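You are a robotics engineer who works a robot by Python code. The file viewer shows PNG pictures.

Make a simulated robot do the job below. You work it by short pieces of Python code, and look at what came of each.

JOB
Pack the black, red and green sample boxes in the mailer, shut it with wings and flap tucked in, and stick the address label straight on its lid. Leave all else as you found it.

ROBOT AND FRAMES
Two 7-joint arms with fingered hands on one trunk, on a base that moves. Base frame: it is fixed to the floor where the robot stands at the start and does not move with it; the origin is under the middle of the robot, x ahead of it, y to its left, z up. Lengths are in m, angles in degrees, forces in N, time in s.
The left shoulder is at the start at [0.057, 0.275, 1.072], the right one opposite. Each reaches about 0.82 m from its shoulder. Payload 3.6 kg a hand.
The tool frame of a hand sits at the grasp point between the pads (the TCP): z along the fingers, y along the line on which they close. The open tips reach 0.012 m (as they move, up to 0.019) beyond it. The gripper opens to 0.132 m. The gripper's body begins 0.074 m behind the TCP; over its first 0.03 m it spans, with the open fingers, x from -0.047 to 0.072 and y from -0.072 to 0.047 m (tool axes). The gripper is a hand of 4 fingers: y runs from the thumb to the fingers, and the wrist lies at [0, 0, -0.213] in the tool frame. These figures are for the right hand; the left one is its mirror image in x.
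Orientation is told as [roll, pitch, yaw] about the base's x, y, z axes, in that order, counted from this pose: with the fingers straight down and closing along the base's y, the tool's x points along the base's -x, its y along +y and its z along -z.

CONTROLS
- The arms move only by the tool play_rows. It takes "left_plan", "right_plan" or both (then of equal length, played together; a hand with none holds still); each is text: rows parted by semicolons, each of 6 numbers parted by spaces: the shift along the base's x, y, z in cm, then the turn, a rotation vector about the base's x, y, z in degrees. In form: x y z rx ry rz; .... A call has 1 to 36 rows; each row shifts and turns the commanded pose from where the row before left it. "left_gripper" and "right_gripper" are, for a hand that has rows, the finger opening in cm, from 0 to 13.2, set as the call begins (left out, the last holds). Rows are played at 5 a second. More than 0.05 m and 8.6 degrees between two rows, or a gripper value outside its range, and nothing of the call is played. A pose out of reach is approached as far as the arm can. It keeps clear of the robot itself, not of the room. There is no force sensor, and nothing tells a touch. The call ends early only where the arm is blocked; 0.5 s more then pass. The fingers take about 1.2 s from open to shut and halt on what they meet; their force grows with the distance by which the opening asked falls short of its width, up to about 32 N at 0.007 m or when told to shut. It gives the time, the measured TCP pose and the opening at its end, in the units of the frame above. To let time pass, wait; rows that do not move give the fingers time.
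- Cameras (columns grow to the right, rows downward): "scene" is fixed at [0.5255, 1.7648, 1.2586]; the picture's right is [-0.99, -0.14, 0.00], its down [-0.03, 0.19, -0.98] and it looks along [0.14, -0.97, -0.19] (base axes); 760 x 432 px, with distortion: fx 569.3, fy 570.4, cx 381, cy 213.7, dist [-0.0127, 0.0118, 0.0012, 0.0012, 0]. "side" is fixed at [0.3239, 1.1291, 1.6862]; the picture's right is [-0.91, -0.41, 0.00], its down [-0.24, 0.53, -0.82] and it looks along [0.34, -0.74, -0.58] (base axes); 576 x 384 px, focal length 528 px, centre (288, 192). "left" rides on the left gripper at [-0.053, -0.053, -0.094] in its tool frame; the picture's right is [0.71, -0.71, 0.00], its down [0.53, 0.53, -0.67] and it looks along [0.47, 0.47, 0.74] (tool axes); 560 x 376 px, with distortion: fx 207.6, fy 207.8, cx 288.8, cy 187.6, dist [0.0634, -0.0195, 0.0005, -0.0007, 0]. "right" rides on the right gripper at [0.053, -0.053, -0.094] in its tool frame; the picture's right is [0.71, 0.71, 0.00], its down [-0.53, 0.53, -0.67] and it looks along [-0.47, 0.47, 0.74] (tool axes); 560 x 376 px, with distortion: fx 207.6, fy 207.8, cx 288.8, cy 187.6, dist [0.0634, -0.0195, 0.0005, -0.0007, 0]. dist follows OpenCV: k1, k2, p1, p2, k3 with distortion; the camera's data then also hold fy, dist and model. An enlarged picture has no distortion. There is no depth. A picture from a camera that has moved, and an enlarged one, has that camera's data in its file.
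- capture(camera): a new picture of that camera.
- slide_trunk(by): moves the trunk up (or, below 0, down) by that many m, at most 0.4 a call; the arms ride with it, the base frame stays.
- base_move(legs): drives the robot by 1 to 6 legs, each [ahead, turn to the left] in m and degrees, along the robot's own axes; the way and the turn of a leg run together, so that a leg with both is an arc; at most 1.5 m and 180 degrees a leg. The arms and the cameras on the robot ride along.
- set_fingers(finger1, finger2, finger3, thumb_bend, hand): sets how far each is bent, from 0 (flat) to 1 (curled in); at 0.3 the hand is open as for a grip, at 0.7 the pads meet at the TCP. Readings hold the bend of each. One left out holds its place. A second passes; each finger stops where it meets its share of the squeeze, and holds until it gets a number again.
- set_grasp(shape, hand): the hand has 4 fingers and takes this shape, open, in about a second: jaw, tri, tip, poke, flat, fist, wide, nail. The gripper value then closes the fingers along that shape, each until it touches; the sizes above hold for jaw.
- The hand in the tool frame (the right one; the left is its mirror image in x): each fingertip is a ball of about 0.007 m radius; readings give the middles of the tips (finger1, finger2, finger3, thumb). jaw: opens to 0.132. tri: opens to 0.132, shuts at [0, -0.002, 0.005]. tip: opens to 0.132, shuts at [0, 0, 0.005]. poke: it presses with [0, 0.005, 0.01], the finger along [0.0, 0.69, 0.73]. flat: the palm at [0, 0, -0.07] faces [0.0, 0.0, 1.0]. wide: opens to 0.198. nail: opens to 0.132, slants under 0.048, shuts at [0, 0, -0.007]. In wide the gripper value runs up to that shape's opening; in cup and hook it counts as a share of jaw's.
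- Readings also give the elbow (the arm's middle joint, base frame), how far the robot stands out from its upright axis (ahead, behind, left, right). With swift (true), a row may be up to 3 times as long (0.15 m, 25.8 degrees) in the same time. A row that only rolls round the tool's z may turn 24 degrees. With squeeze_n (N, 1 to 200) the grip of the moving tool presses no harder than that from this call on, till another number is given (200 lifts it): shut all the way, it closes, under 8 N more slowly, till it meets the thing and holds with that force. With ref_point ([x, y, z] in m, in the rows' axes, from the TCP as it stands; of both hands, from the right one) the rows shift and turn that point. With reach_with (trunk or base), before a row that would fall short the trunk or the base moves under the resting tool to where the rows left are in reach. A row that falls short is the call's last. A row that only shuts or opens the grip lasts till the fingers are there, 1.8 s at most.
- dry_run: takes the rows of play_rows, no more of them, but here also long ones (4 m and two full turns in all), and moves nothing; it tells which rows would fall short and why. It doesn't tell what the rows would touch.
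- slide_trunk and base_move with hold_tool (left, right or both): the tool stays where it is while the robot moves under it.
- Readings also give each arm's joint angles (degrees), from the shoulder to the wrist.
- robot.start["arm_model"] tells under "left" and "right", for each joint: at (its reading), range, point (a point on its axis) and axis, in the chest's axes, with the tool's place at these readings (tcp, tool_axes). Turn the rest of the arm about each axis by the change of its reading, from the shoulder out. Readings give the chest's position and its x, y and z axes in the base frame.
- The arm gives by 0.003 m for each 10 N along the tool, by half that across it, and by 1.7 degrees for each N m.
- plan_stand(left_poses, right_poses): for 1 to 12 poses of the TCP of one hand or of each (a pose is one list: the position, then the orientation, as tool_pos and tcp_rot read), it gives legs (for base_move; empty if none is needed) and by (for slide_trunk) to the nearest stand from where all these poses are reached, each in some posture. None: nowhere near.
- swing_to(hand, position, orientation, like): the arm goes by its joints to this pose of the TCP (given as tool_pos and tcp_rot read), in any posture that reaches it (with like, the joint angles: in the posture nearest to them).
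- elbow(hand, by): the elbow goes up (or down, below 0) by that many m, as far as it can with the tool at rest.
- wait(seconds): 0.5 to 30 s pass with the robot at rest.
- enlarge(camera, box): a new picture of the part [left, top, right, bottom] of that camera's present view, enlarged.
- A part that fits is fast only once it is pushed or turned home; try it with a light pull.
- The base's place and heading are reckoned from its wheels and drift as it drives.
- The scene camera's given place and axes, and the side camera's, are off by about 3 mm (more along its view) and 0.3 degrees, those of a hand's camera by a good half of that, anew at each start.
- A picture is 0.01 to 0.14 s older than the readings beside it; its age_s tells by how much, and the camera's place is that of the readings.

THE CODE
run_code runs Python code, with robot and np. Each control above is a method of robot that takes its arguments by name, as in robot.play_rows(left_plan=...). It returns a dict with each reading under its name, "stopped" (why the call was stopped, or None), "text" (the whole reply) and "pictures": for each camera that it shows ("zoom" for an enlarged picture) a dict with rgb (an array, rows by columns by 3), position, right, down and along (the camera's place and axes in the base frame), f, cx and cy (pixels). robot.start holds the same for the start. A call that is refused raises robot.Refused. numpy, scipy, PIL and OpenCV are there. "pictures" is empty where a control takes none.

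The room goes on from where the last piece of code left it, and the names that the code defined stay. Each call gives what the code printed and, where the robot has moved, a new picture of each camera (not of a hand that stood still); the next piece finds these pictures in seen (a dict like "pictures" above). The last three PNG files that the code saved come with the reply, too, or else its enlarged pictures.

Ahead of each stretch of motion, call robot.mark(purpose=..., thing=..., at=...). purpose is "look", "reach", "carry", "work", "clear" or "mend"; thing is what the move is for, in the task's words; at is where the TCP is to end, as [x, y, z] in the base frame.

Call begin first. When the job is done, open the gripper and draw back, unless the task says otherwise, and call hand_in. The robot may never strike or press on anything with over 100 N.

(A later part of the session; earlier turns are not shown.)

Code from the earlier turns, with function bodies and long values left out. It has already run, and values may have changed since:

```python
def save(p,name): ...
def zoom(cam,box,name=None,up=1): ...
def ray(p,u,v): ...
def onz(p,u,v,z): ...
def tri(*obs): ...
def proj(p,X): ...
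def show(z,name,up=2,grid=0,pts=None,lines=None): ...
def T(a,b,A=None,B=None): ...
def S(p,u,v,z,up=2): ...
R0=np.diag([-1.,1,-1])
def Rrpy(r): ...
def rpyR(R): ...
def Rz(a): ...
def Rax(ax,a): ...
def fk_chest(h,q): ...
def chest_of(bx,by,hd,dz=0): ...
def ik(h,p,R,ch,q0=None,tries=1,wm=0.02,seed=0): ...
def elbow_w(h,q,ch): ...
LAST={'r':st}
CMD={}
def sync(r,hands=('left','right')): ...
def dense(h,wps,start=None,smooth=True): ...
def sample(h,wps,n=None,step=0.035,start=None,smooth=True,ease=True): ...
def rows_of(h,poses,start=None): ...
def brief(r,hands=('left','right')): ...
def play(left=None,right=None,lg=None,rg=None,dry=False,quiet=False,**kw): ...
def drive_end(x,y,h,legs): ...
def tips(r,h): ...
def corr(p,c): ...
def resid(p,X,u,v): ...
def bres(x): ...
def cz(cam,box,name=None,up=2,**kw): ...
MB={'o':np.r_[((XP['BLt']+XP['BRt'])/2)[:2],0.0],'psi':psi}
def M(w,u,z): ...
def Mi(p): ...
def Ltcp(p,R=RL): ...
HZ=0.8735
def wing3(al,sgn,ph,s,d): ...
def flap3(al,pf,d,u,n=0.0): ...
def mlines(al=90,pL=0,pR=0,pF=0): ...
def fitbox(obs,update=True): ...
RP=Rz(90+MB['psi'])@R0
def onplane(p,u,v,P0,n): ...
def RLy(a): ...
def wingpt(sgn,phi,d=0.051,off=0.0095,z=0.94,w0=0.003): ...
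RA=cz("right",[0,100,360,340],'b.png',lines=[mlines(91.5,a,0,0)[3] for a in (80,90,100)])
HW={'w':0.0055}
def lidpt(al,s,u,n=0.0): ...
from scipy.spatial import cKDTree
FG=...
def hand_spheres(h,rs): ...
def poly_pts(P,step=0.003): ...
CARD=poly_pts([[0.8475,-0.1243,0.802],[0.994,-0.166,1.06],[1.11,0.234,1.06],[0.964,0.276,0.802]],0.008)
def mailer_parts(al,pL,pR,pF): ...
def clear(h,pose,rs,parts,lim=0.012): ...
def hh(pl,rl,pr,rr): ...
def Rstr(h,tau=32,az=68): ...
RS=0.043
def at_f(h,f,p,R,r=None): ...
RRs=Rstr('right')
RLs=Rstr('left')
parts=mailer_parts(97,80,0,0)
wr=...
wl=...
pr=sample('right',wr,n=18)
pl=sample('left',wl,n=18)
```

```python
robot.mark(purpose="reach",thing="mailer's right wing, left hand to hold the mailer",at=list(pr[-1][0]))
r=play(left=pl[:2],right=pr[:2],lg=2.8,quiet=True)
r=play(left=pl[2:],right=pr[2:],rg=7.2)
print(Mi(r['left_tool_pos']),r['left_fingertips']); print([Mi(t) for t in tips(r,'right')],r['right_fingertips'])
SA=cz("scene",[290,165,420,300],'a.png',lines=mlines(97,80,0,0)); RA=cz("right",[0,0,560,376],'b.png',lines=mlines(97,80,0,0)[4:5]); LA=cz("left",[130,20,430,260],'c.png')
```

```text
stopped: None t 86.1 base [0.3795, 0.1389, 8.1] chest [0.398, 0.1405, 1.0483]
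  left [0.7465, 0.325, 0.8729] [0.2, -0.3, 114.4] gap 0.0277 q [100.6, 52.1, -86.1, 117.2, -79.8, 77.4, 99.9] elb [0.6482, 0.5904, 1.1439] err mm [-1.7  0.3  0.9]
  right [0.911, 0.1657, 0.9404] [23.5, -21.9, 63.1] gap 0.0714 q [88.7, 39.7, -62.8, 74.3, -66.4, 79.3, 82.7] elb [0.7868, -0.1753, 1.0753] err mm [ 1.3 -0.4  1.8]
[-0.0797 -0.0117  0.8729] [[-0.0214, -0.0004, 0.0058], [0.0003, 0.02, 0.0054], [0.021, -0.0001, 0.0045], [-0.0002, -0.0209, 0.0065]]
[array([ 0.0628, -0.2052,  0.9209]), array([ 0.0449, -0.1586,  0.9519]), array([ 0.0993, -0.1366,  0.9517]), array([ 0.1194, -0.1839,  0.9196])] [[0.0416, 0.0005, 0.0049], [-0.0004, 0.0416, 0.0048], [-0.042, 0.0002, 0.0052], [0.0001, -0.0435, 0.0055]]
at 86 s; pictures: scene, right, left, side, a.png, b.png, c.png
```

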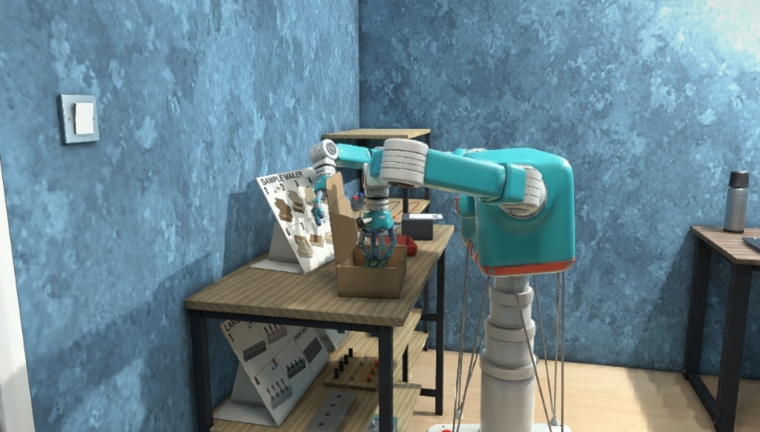

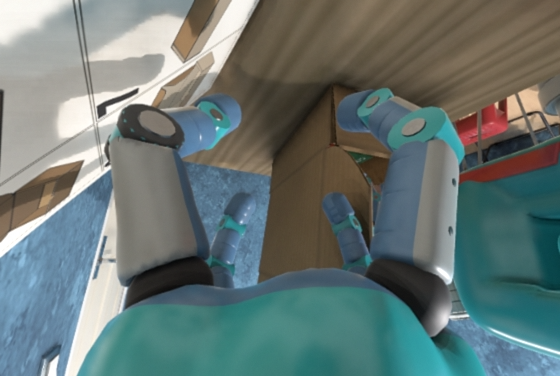

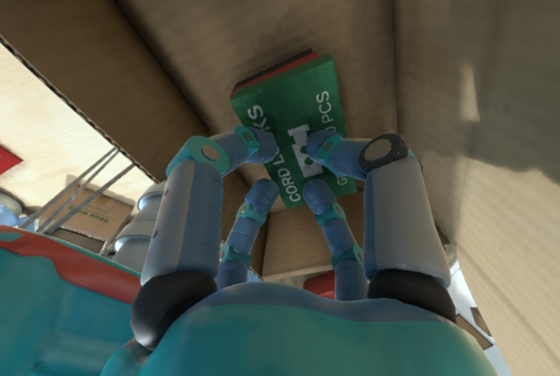

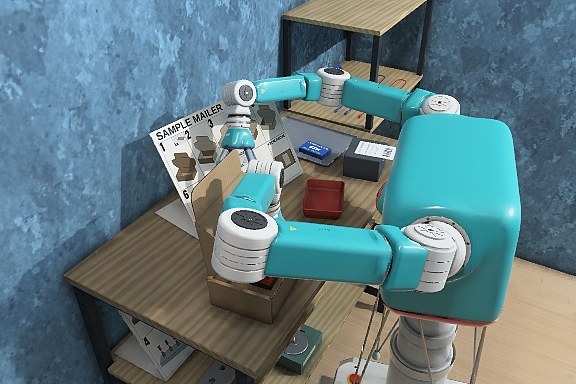

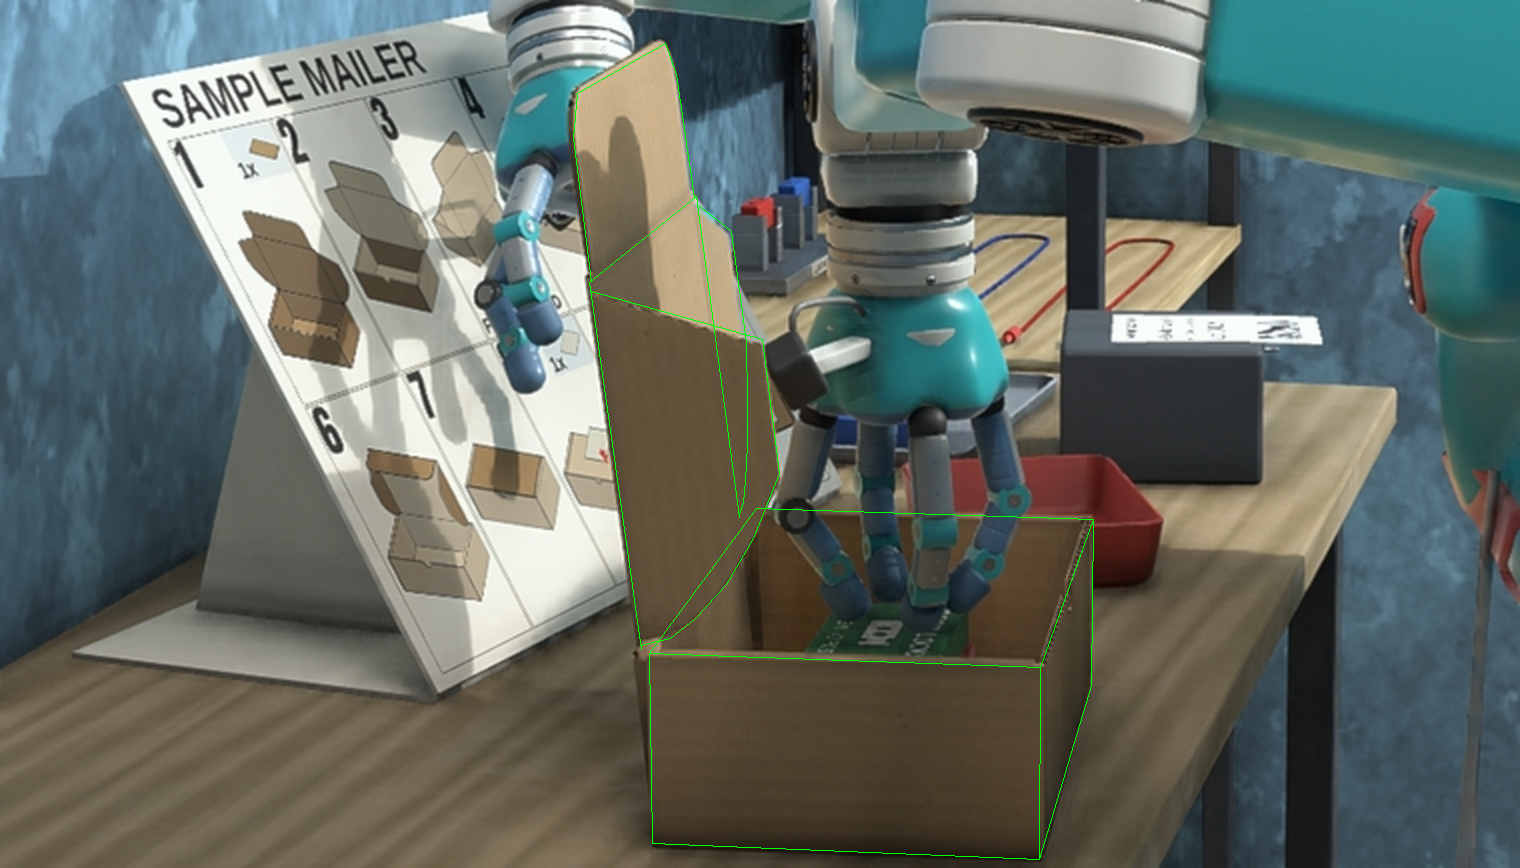

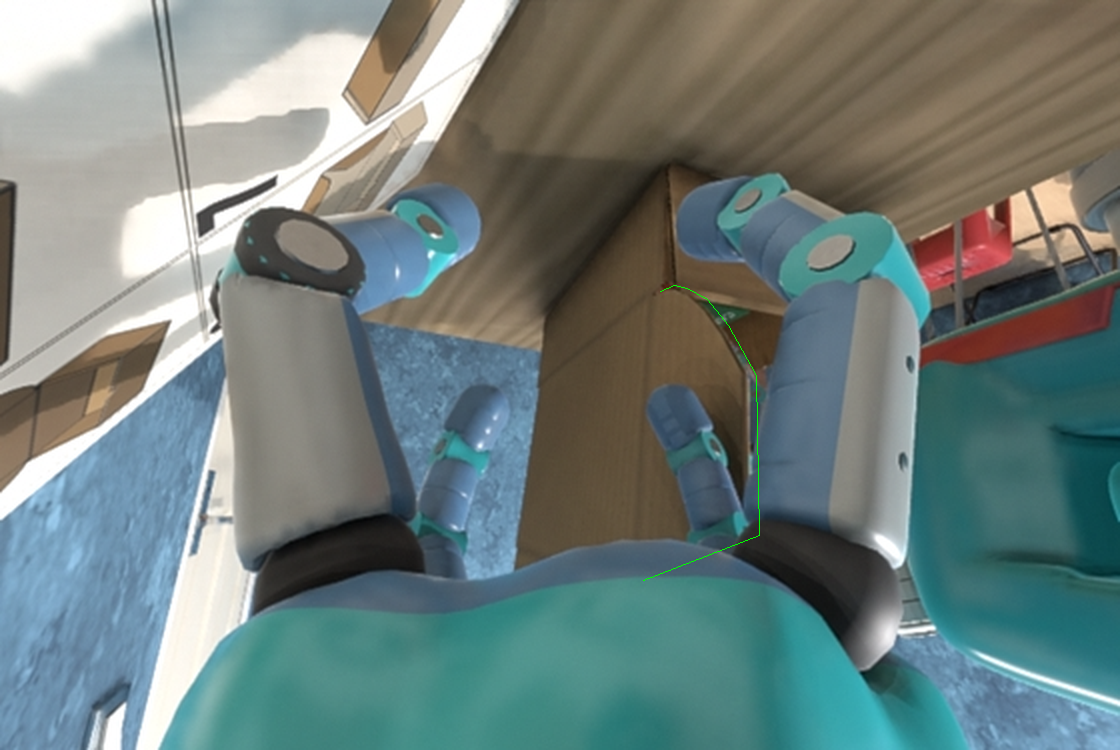

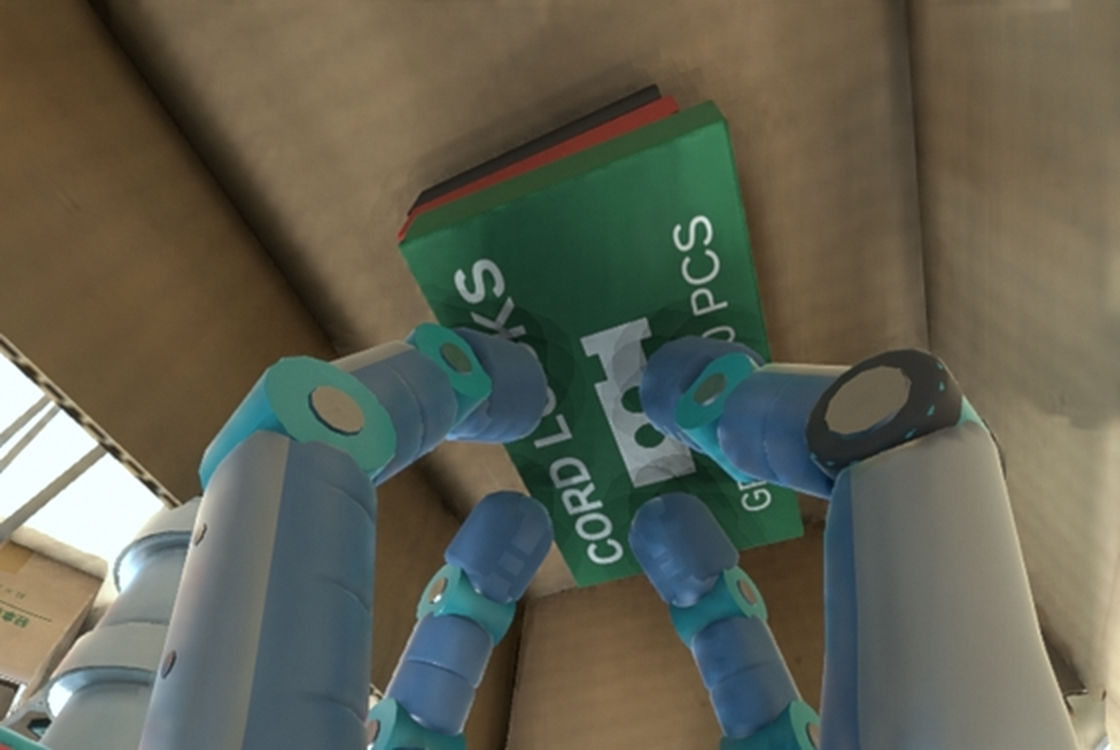

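```python
RLh=CMD['left'][1]
robot.mark(purpose="work",thing="hold the mailer down",at=list(M(-0.0735,-0.014,0.857)))
r=play(left=[(M(-0.0745,-0.014,0.866),RLh),(M(-0.0735,-0.014,0.861),RLh),(M(-0.0735,-0.014,0.857),RLh)]); print(r['left_fingertips'])
path=[(0.030,-0.157,0.950),(0.018,-0.156,0.950),(0.006,-0.155,0.950),(-0.006,-0.152,0.950),(-0.017,-0.147,0.951),(-0.026,-0.140,0.952),(-0.033,-0.132,0.953),(-0.038,-0.122,0.954),(-0.041,-0.112,0.955)]
prf=[at_f('right','f2',M(*p),RRs,0.042) for p in path]
if r['left_tool_pos'][2]>0.860:
    robot.mark(purpose="work",thing="mailer's right wing",at=list(prf[-1][0]))
    r=play(right=prf[:5]); print([Mi(t) for t in tips(r,'right')],r['right_fingertips'])
SA=cz("scene",[290,165,420,300],'a.png',lines=mlines(97,80,0,0)); RA=cz("right",[130,40,430,280],'b.png')
```

```text
stopped: None t 87.1 base [0.3795, 0.1389, 8.1] chest [0.3965, 0.1405, 1.0498]
  left [0.7519, 0.3228, 0.8637] [-0.1, 0.0, 114.2] gap 0.0286 q [99.7, 51.1, -86.7, 116.2, -81.5, 76.8, 99.5] elb [0.6538, 0.5884, 1.1391] err mm [-0.8 -0.   6.7]
[[-0.0214, -0.0004, 0.0058], [0.0001, 0.0207, 0.0056], [0.021, -0.0001, 0.0045], [0.0004, -0.0209, 0.0044]]
stopped: None t 88.6 base [0.3795, 0.1389, 8.1] chest [0.3968, 0.1405, 1.0496]
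  right [0.8489, 0.1762, 0.9412] [23.5, -22.0, 63.0] gap 0.071 q [87.8, 43.4, -63.0, 90.6, -68.1, 73.9, 94.6] elb [0.7822, -0.1934, 1.0804] err mm [-0.7 -0.2  1.3]
[array([ 0.0009, -0.1937,  0.9216]), array([-0.016 , -0.1484,  0.9514]), array([ 0.0374, -0.1251,  0.9526]), array([ 0.0575, -0.1725,  0.9204])] [[0.0416, 0.0005, 0.0049], [0.0007, 0.0398, 0.005], [-0.042, 0.0002, 0.0052], [0.0001, -0.0435, 0.0055]]
at 89 s; pictures: scene, right, left, side, a.png, b.png
```

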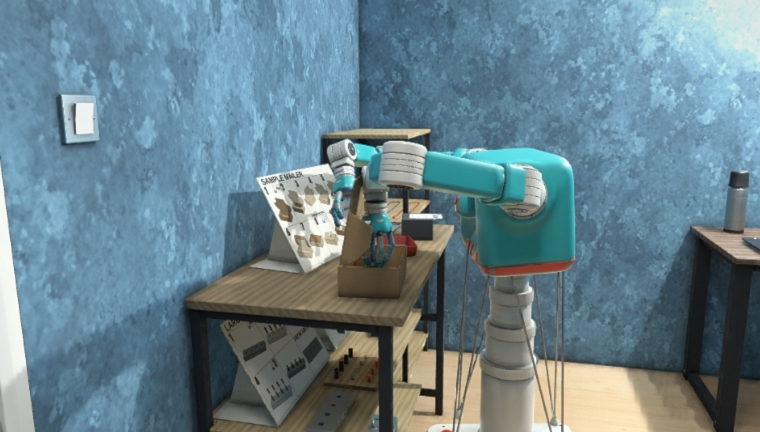

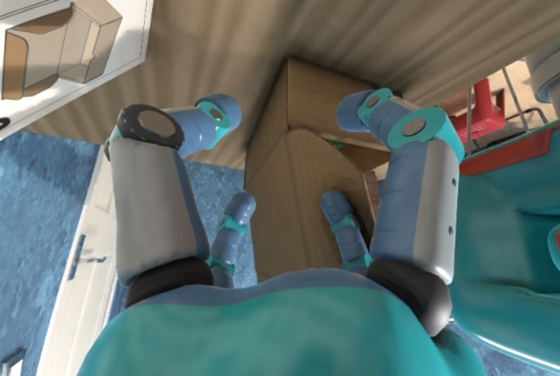

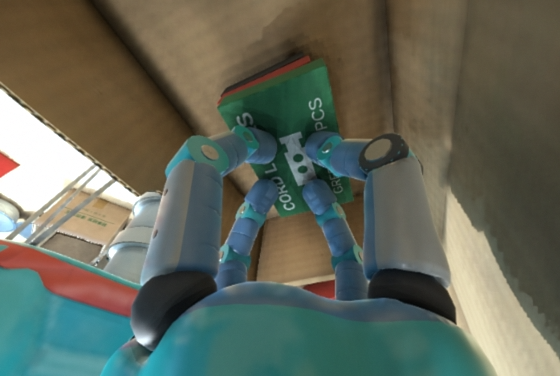

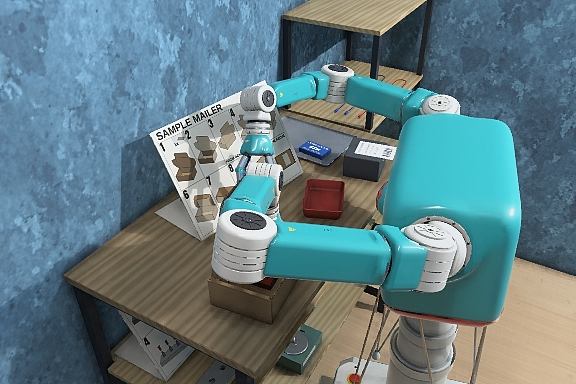

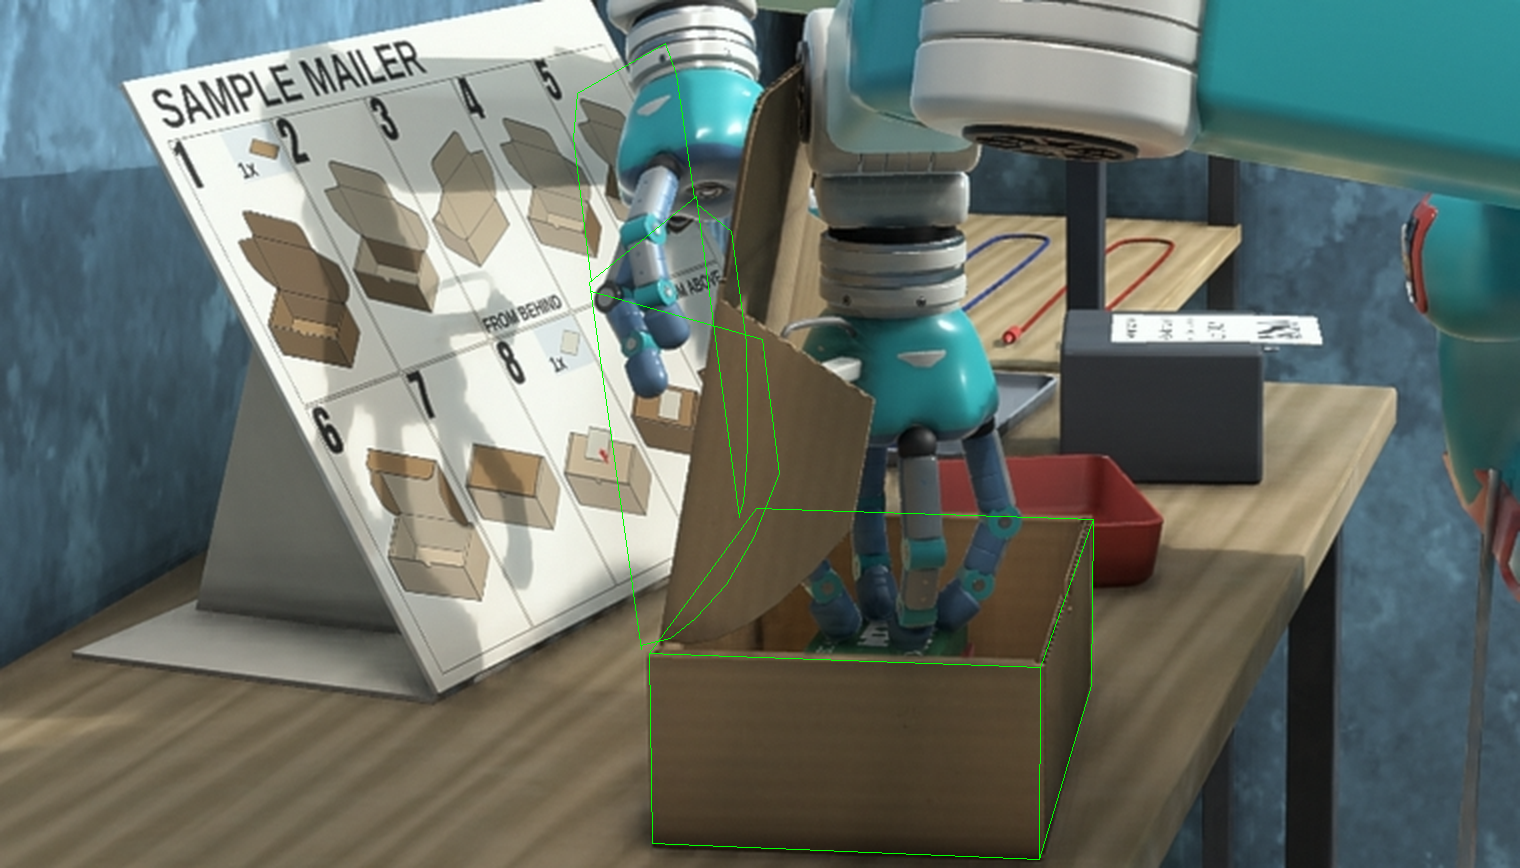

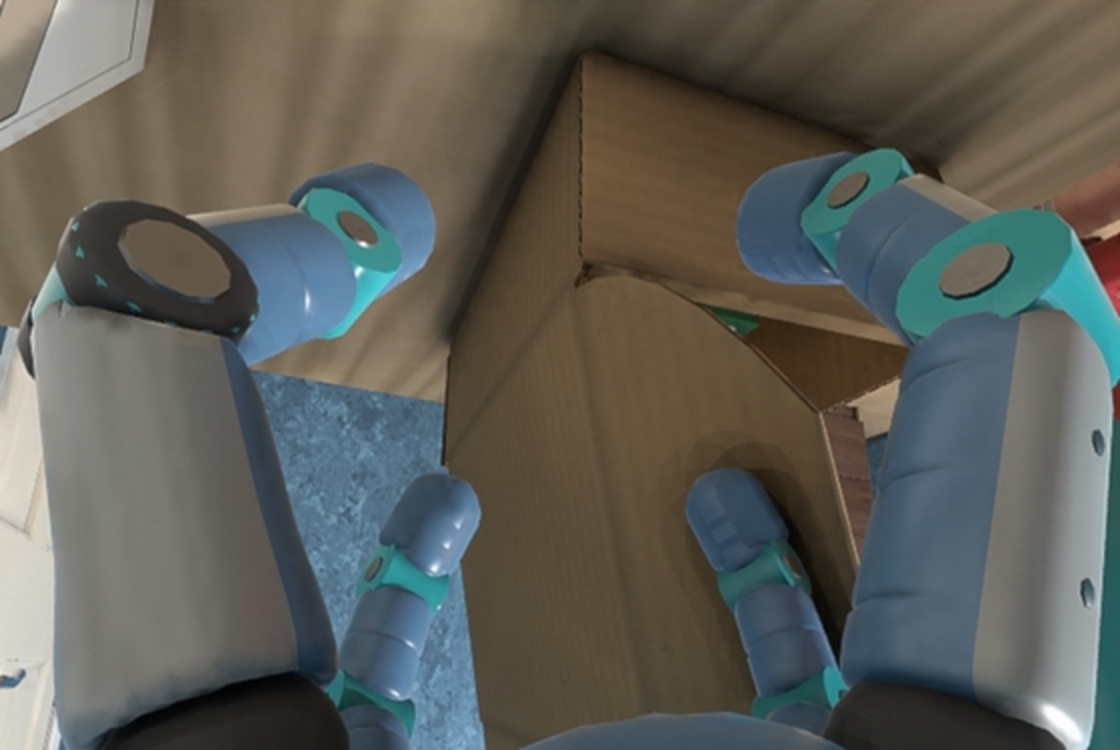

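```python
HW['w']=0.0
path=[(-0.026,-0.151,0.951),(-0.036,-0.147,0.951),(-0.044,-0.140,0.952),(-0.049,-0.131,0.953),(-0.051,-0.121,0.954),(-0.051,-0.112,0.955),(-0.050,-0.107,0.955)]
prf=[at_f('right','f2',M(*p),RRs,0.042) for p in path]
robot.mark(purpose="work",thing="mailer's right wing",at=list(prf[-1][0]))
r=play(right=prf); print([Mi(t) for t in tips(r,'right')],r['right_fingertips'])
SA=cz("scene",[290,165,420,300],'a.png',lines=mlines(85,80,97,0)); RA=cz("right",[130,40,430,280],'b.png',lines=mlines(85,80,97,0)[4:5]); LA=cz("left",[230,150,560,376],'c.png',lines=mlines(85,80,97,0)[4:5])
```

```text
stopped: None t 90.5 base [0.3795, 0.1389, 8.1] chest [0.3965, 0.1403, 1.0496]
  right [0.814, 0.2152, 0.9456] [23.7, -21.9, 63.3] gap 0.0725 q [90.4, 38.9, -64.2, 93.7, -70.2, 70.9, 102.3] elb [0.7877, -0.1646, 1.0832] err mm [-2.  -0.7  1.7]
[array([-0.0332, -0.1542,  0.9261]), array([-0.0543, -0.1073,  0.9579]), array([ 0.0029, -0.0855,  0.9569]), array([ 0.0232, -0.1327,  0.9247])] [[0.0416, 0.0005, 0.0049], [0.0002, 0.0446, 0.005], [-0.042, 0.0002, 0.0052], [0.0001, -0.0435, 0.0055]]
at 90 s; pictures: scene, right, side, a.png, b.png, c.png
```

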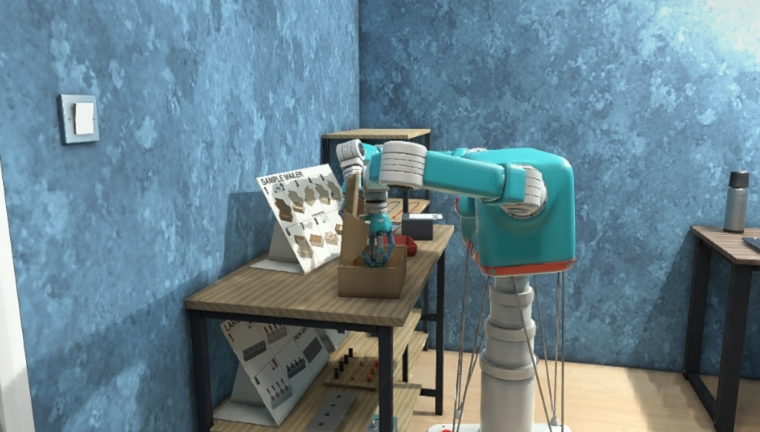

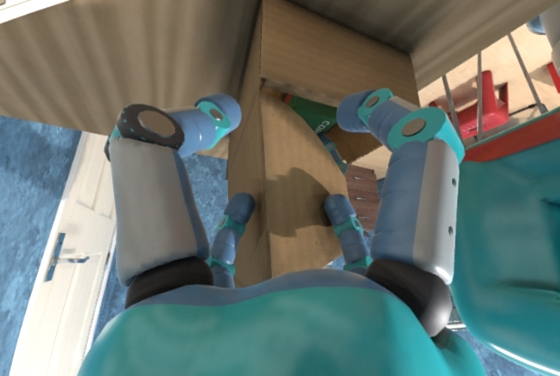

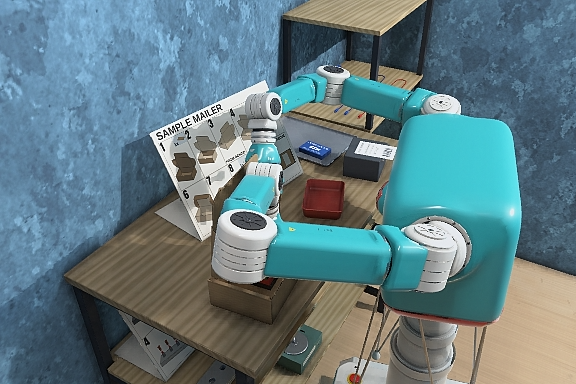

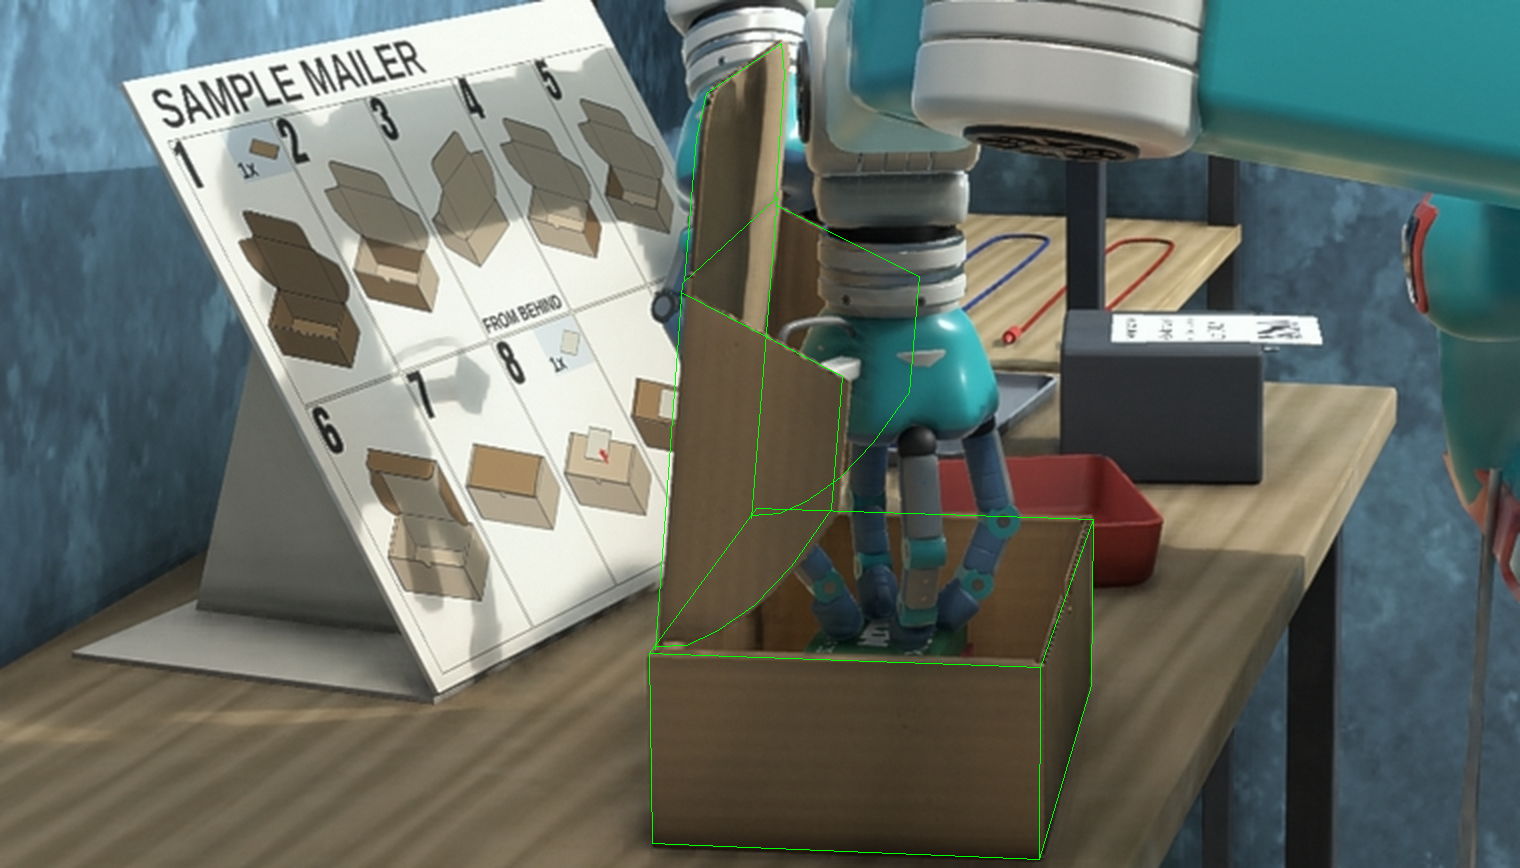

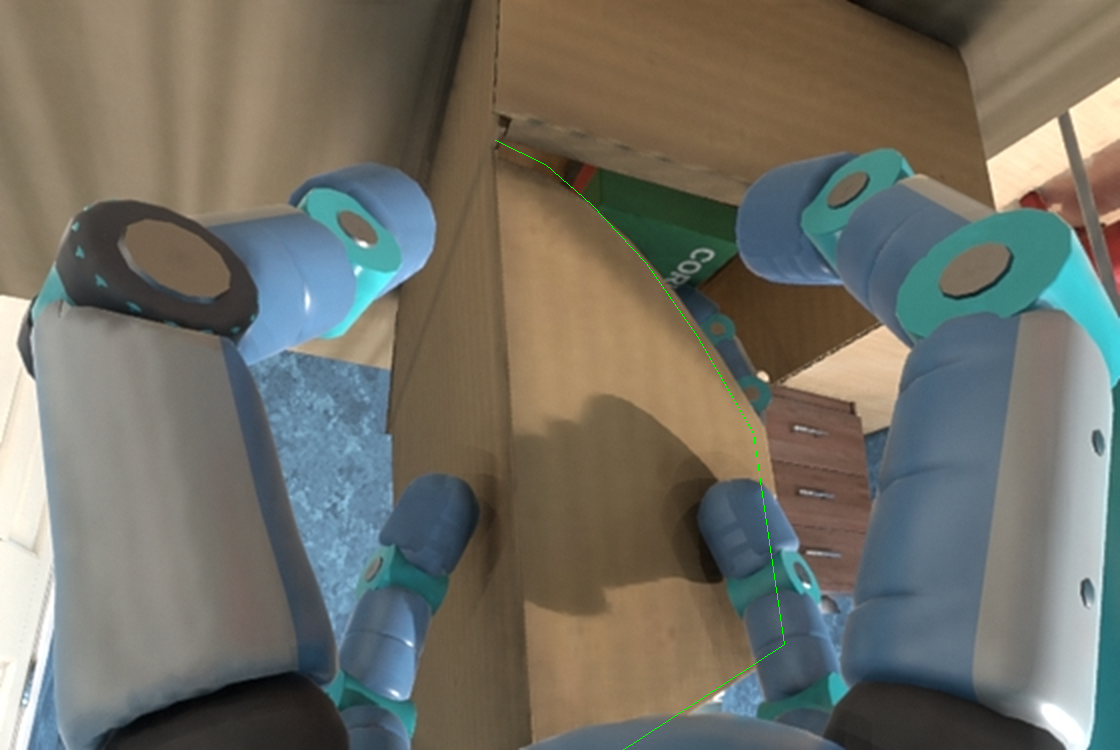

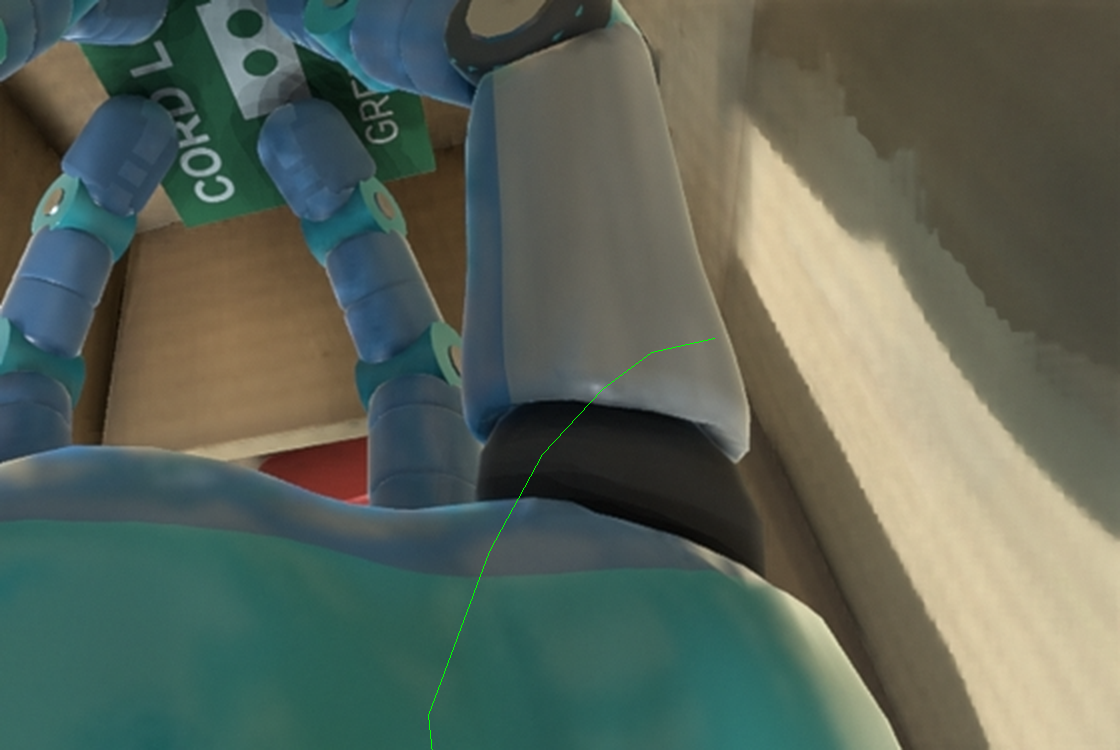

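```python
for tau,p,ph,al in [(32,(-0.052,-0.107,0.955),99,85),(38,(-0.053,-0.098,0.955),110,86),(43,(-0.051,-0.089,0.955),120,87),(47,(-0.048,-0.081,0.955),131,88),(50,(-0.048,-0.081,0.955),131,88)]:
    P=at_f('right','f2',M(*p),Rstr('right',tau),0.043); parts=mailer_parts(al,80,ph,0)
    print(tau,clear('right',P,0.043,parts),clear('left',(np.array(LAST['r']['left_tool_pos']),RLh),0.021,parts),hh(CMD['left'],0.021,P,0.043))
# left hand way to the left corner
parts=mailer_parts(85,80,90,0)
for p in [(-0.052,0.150,0.955),(-0.052,0.125,0.955),(-0.052,0.107,0.955)]:
    print(p,clear('left',at_f('left','f2',M(*p),RLs),0.043,parts),Mi(at_f('left','f2',M(*p),RLs)[0]))
```

```text
32 {'f3link-lid': 3.8, 'f3tip-lid': 2.0, 'f2link-wingR': 0.2, 'f2tip-wingR': -0.8} {'wrist-flap': -0.2} 43
38 {'f3link-lid': 1.4, 'f3tip-lid': -0.4, 'f2link-wingR': 1.2, 'f2tip-wingR': -0.2} {'wrist-flap': 3.4} 34
43 {'f3link-lid': 2.1, 'f3tip-lid': 0.2, 'f2link-wingR': 1.5, 'f2tip-wingR': -0.3} {'wrist-flap': 7.0} 26
47 {'f3link-lid': 3.7, 'f3tip-lid': 1.7, 'f2link-wingR': 3.6, 'f2tip-wingR': 1.8} {'f3link-wingR': 9.0, 'body-wingR': 6.0, 'wrist-flap': 10.6} 19
50 {'f3link-lid': 3.7, 'f3tip-lid': 1.7, 'f2link-wingR': 3.7, 'f2tip-wingR': 1.8} {'f3link-wingR': 9.0, 'body-wingR': 6.0, 'wrist-flap': 10.6} 19
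(-0.052, 0.15, 0.955) {} [-0.0131  0.1652  0.9436]
(-0.052, 0.125, 0.955) {'f3link-lid': 3.8, 'f3tip-lid': 2.0, 'f2link-wingL': 2.9, 'f2tip-wingL': 2.2, 'f3link-wingL': 4.2, 'f3tip-wingL': 2.4} [-0.0131  0.1402  0.9436]
(-0.052, 0.107, 0.955) {'f3link-lid': 3.8, 'f3tip-lid': 2.0, 'f2link-wingL': -8.2, 'f2tip-wingL': -3.3} [-0.0131  0.1222  0.9436]
at 90 s; pictures: none, as the robot has not moved
```

```python
seq=[(35,(-0.053,-0.099,0.955)),(38,(-0.051,-0.089,0.955)),(40,(-0.049,-0.082,0.955)),(40,(-0.048,-0.079,0.955)),(40,(-0.049,-0.083,0.955)),(40,(-0.050,-0.095,0.956)),(40,(-0.050,-0.109,0.957)),(40,(-0.049,-0.119,0.958)),(40,(-0.048,-0.123,0.958))]
prf=[at_f('right','f2',M(*p),Rstr('right',t),0.043) for t,p in seq]
print(clear('right',prf[3],0.043,mailer_parts(88,80,131,0)))
robot.mark(purpose="work",thing="mailer's right wing",at=list(prf[3][0]))
r=play(right=prf[:4]); print([Mi(t) for t in tips(r,'right')])
RA=cz("right",[130,40,430,280],'b.png',lines=mlines(88,80,130,0)[4:5])
r=play(right=prf[4:]); print([Mi(t) for t in tips(r,'right')])
SA=cz("scene",[290,165,420,300],'a.png',lines=mlines(87,80,80,0)); RA=cz("right",[130,0,430,280],'c.png',lines=mlines(87,80,80,0)[4:5])
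```

```text
{'f3link-lid': 3.6, 'f3tip-lid': 1.8, 'f2link-wingR': 1.9, 'f2tip-wingR': 0.4}
stopped: None t 91.8 base [0.3795, 0.1389, 8.1] chest [0.3966, 0.1403, 1.0496]
  right [0.8151, 0.2445, 0.9424] [30.7, -27.1, 60.5] gap 0.0717 q [86.7, 35.9, -62.1, 90.7, -69.1, 65.8, 98.8] elb [0.7929, -0.1546, 1.0663] err mm [-2.6 -0.9  2.7]
[array([-0.0327, -0.1222,  0.9199]), array([-0.0495, -0.0801,  0.9574]), array([ 0.0051, -0.0579,  0.9576]), array([ 0.0236, -0.1003,  0.9184])]
stopped: None t 94.0 base [0.3795, 0.1389, 8.1] chest [0.3966, 0.1404, 1.0496]
  right [0.8163, 0.2015, 0.9453] [30.6, -27.0, 60.5] gap 0.0718 q [84.1, 43.0, -60.4, 96.4, -67.2, 67.0, 97.4] elb [0.7813, -0.1957, 1.0601] err mm [-2.1  0.1  2.6]
[array([-0.0322, -0.1653,  0.9229]), array([-0.0495, -0.1231,  0.961 ]), array([ 0.0057, -0.1009,  0.9605]), array([ 0.0241, -0.1434,  0.9213])]
at 94 s; pictures: scene, right, side, b.png, a.png, c.png
```

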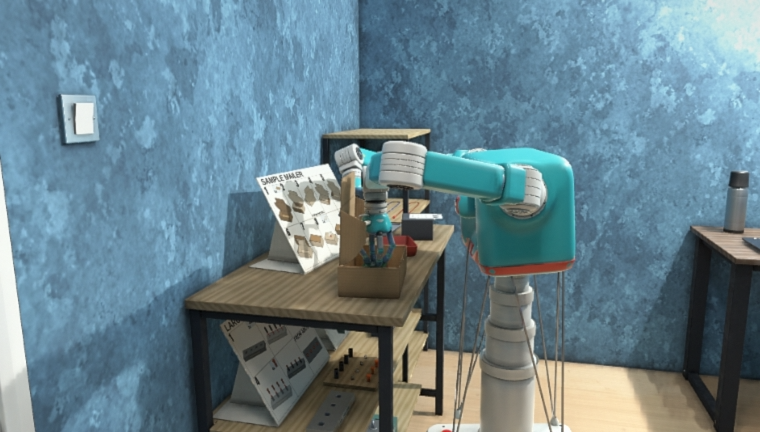

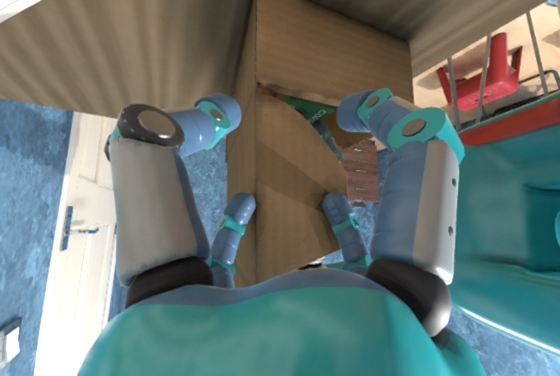

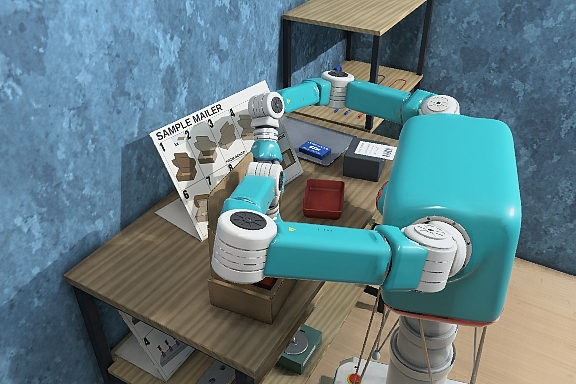

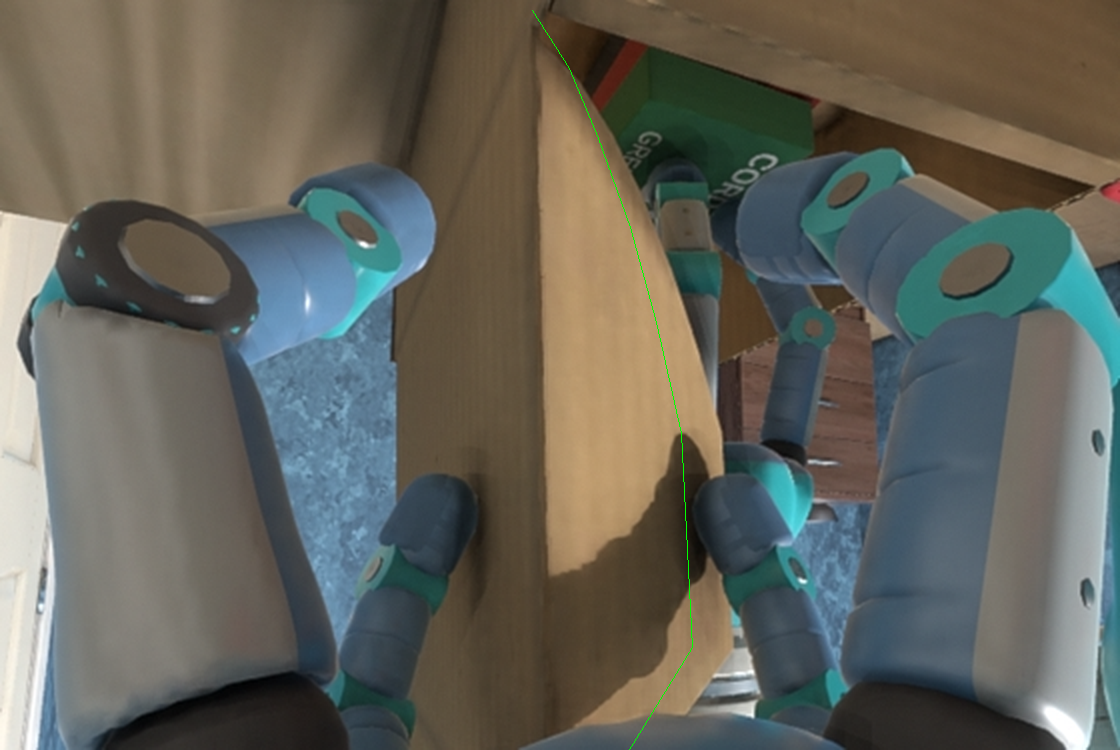

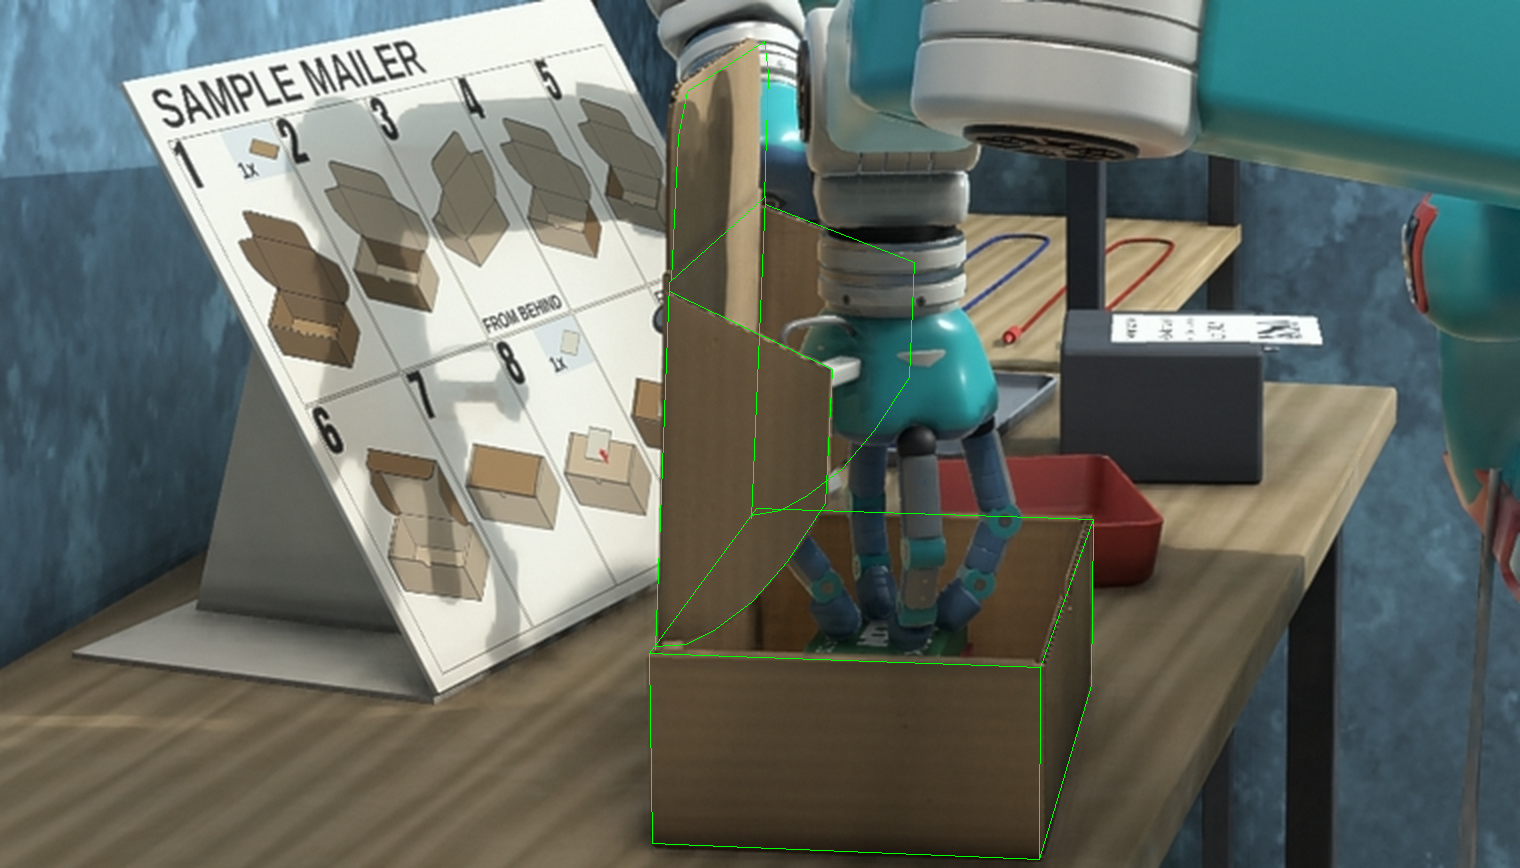

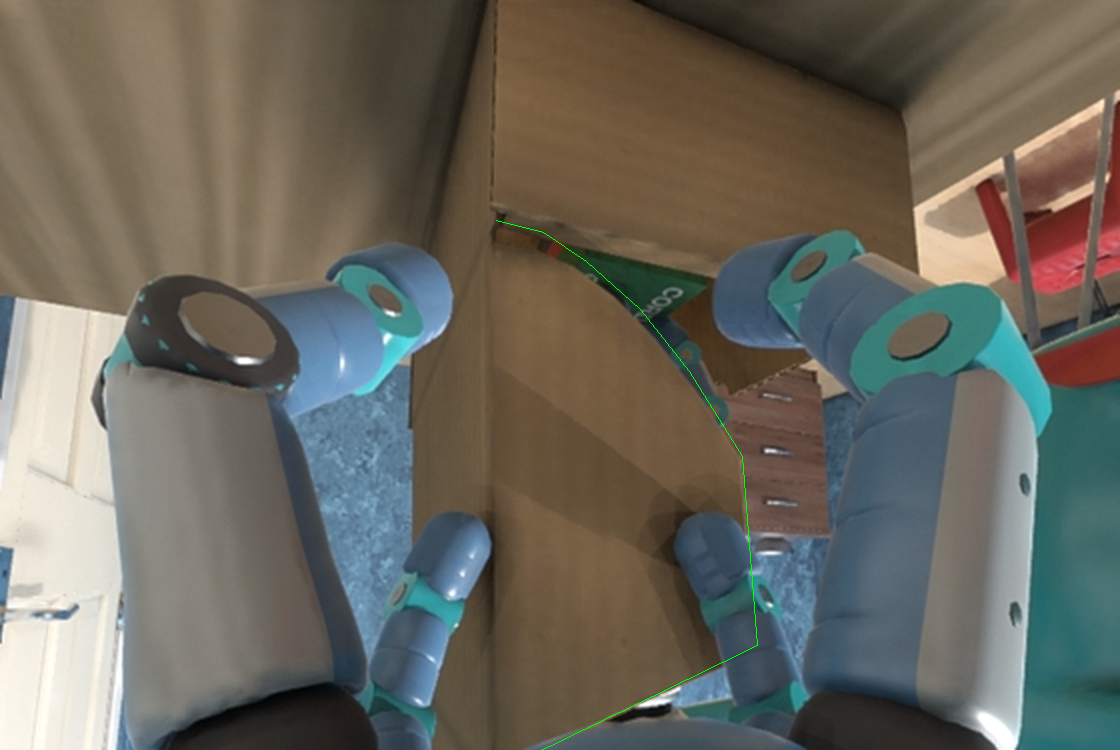

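```python
RLs=Rstr('left',40); RRs=Rstr('right',40)
parts=mailer_parts(87.5,80,80,0)
wl=[(M(-0.079,-0.014,0.89),RLh),(M(-0.115,0.02,0.935),Rstr('left',0,69)),(M(-0.145,0.12,0.945),Rstr('left',12,68)),(M(-0.11,0.20,0.948),Rstr('left',28,68)),at_f('left','f2',M(-0.052,0.172,0.958),RLs),at_f('left','f2',M(-0.042,0.134,0.958),RLs)]
pl=sample('left',wl,n=17)
for i,P in enumerate(pl): print(i,Mi(P[0]),clear('left',P,0.021 if i<2 else 0.043,parts),hh(P,0.043,CMD['right'],0.043))
play(left=pl,dry=True)
```

```text
0 [-0.0751 -0.014   0.8728] {'wrist-flap': 8.4} 59
1 [-0.0791 -0.014   0.8903] {} 51
2 [-0.089  -0.0081  0.9093] {} 51
3 [-0.1052  0.0071  0.9277] {} 69
4 [-0.1185  0.0261  0.9365] {} 92
5 [-0.1302  0.0522  0.9403] {} 123
6 [-0.1402  0.0841  0.943 ] {'thlink-wingL': 4.7} 158
7 [-0.145   0.1162  0.9448] {} 192
8 [-0.1403  0.1498  0.9463] {} 224
9 [-0.1272  0.1838  0.9475] {} 251
10 [-0.111  0.2    0.948] {} 261
11 [-0.0858  0.1985  0.947 ] {} 253
12 [-0.052   0.1948  0.9448] {} 244
13 [-0.0246  0.1897  0.9431] {} 238
14 [-0.0117  0.1832  0.9427] {} 231
15 [-0.0059  0.1657  0.9427] {} 214
16 [-0.0038  0.1475  0.9427] {'f3link-lid': 11.3, 'f3tip-lid': 9.5, 'f3link-wingL': 11.3, 'f3tip-wingL': 9.5} 196
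every row is in reach
left fingertips at the last pose, as now bent (base frame): [[0.808, 0.498, 0.93], [0.8, 0.477, 0.949], [0.827, 0.467, 0.948], [0.836, 0.488, 0.93]]
at 94 s; pictures: scene, side
```

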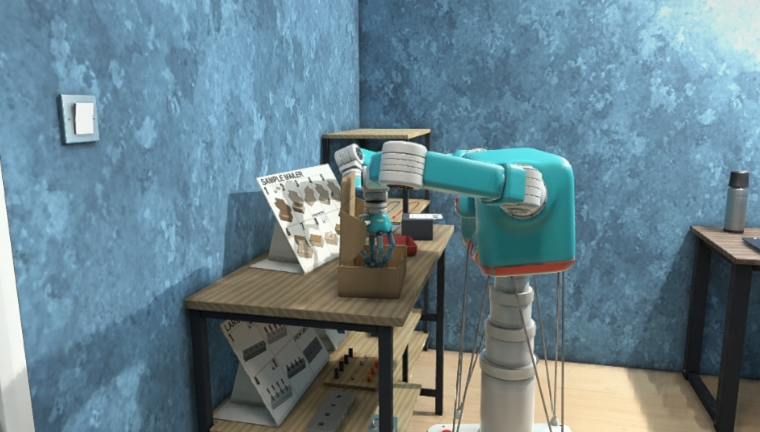

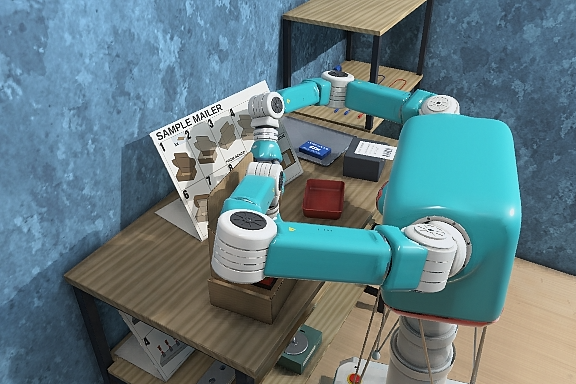

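```python
robot.mark(purpose="reach",thing="mailer's left wing and lid",at=list(pl[-1][0]))
r=play(left=pl[:8],quiet=True)
r=play(left=pl[8:],lg=7.2); print([Mi(t) for t in tips(r,'left')]); print([Mi(t) for t in tips(r,'right')])
SA=cz("scene",[290,165,420,300],'a.png',lines=mlines(87.5,80,80,0)); RA=cz("right",[200,0,440,200],'b.png',lines=mlines(87.5,80,80,0)[:2]); LA=cz("left",[130,0,430,280],'c.png',lines=mlines(87.5,80,80,0)[:4])
```

```text
stopped: None t 98.5 base [0.3795, 0.1389, 8.1] chest [0.3971, 0.1406, 1.0501]
  left [0.8218, 0.4845, 0.9453] [30.7, 26.8, 121.7] gap 0.0715 q [87.9, 68.6, -78.6, 75.1, -40.3, 91.5, 40.5] elb [0.5844, 0.6633, 1.1178] err mm [ 1.9 -0.9  2.6]
[array([-0.023 ,  0.1766,  0.9221]), array([-0.0404,  0.1332,  0.9607]), array([0.0169, 0.111 , 0.9601]), array([0.0326, 0.1541, 0.9221])]
[array([-0.0318, -0.1657,  0.9212]), array([-0.0498, -0.1226,  0.9587]), array([ 0.0061, -0.1013,  0.9588]), array([ 0.0246, -0.1438,  0.9196])]
at 99 s; pictures: scene, left, side, a.png, b.png, c.png
```

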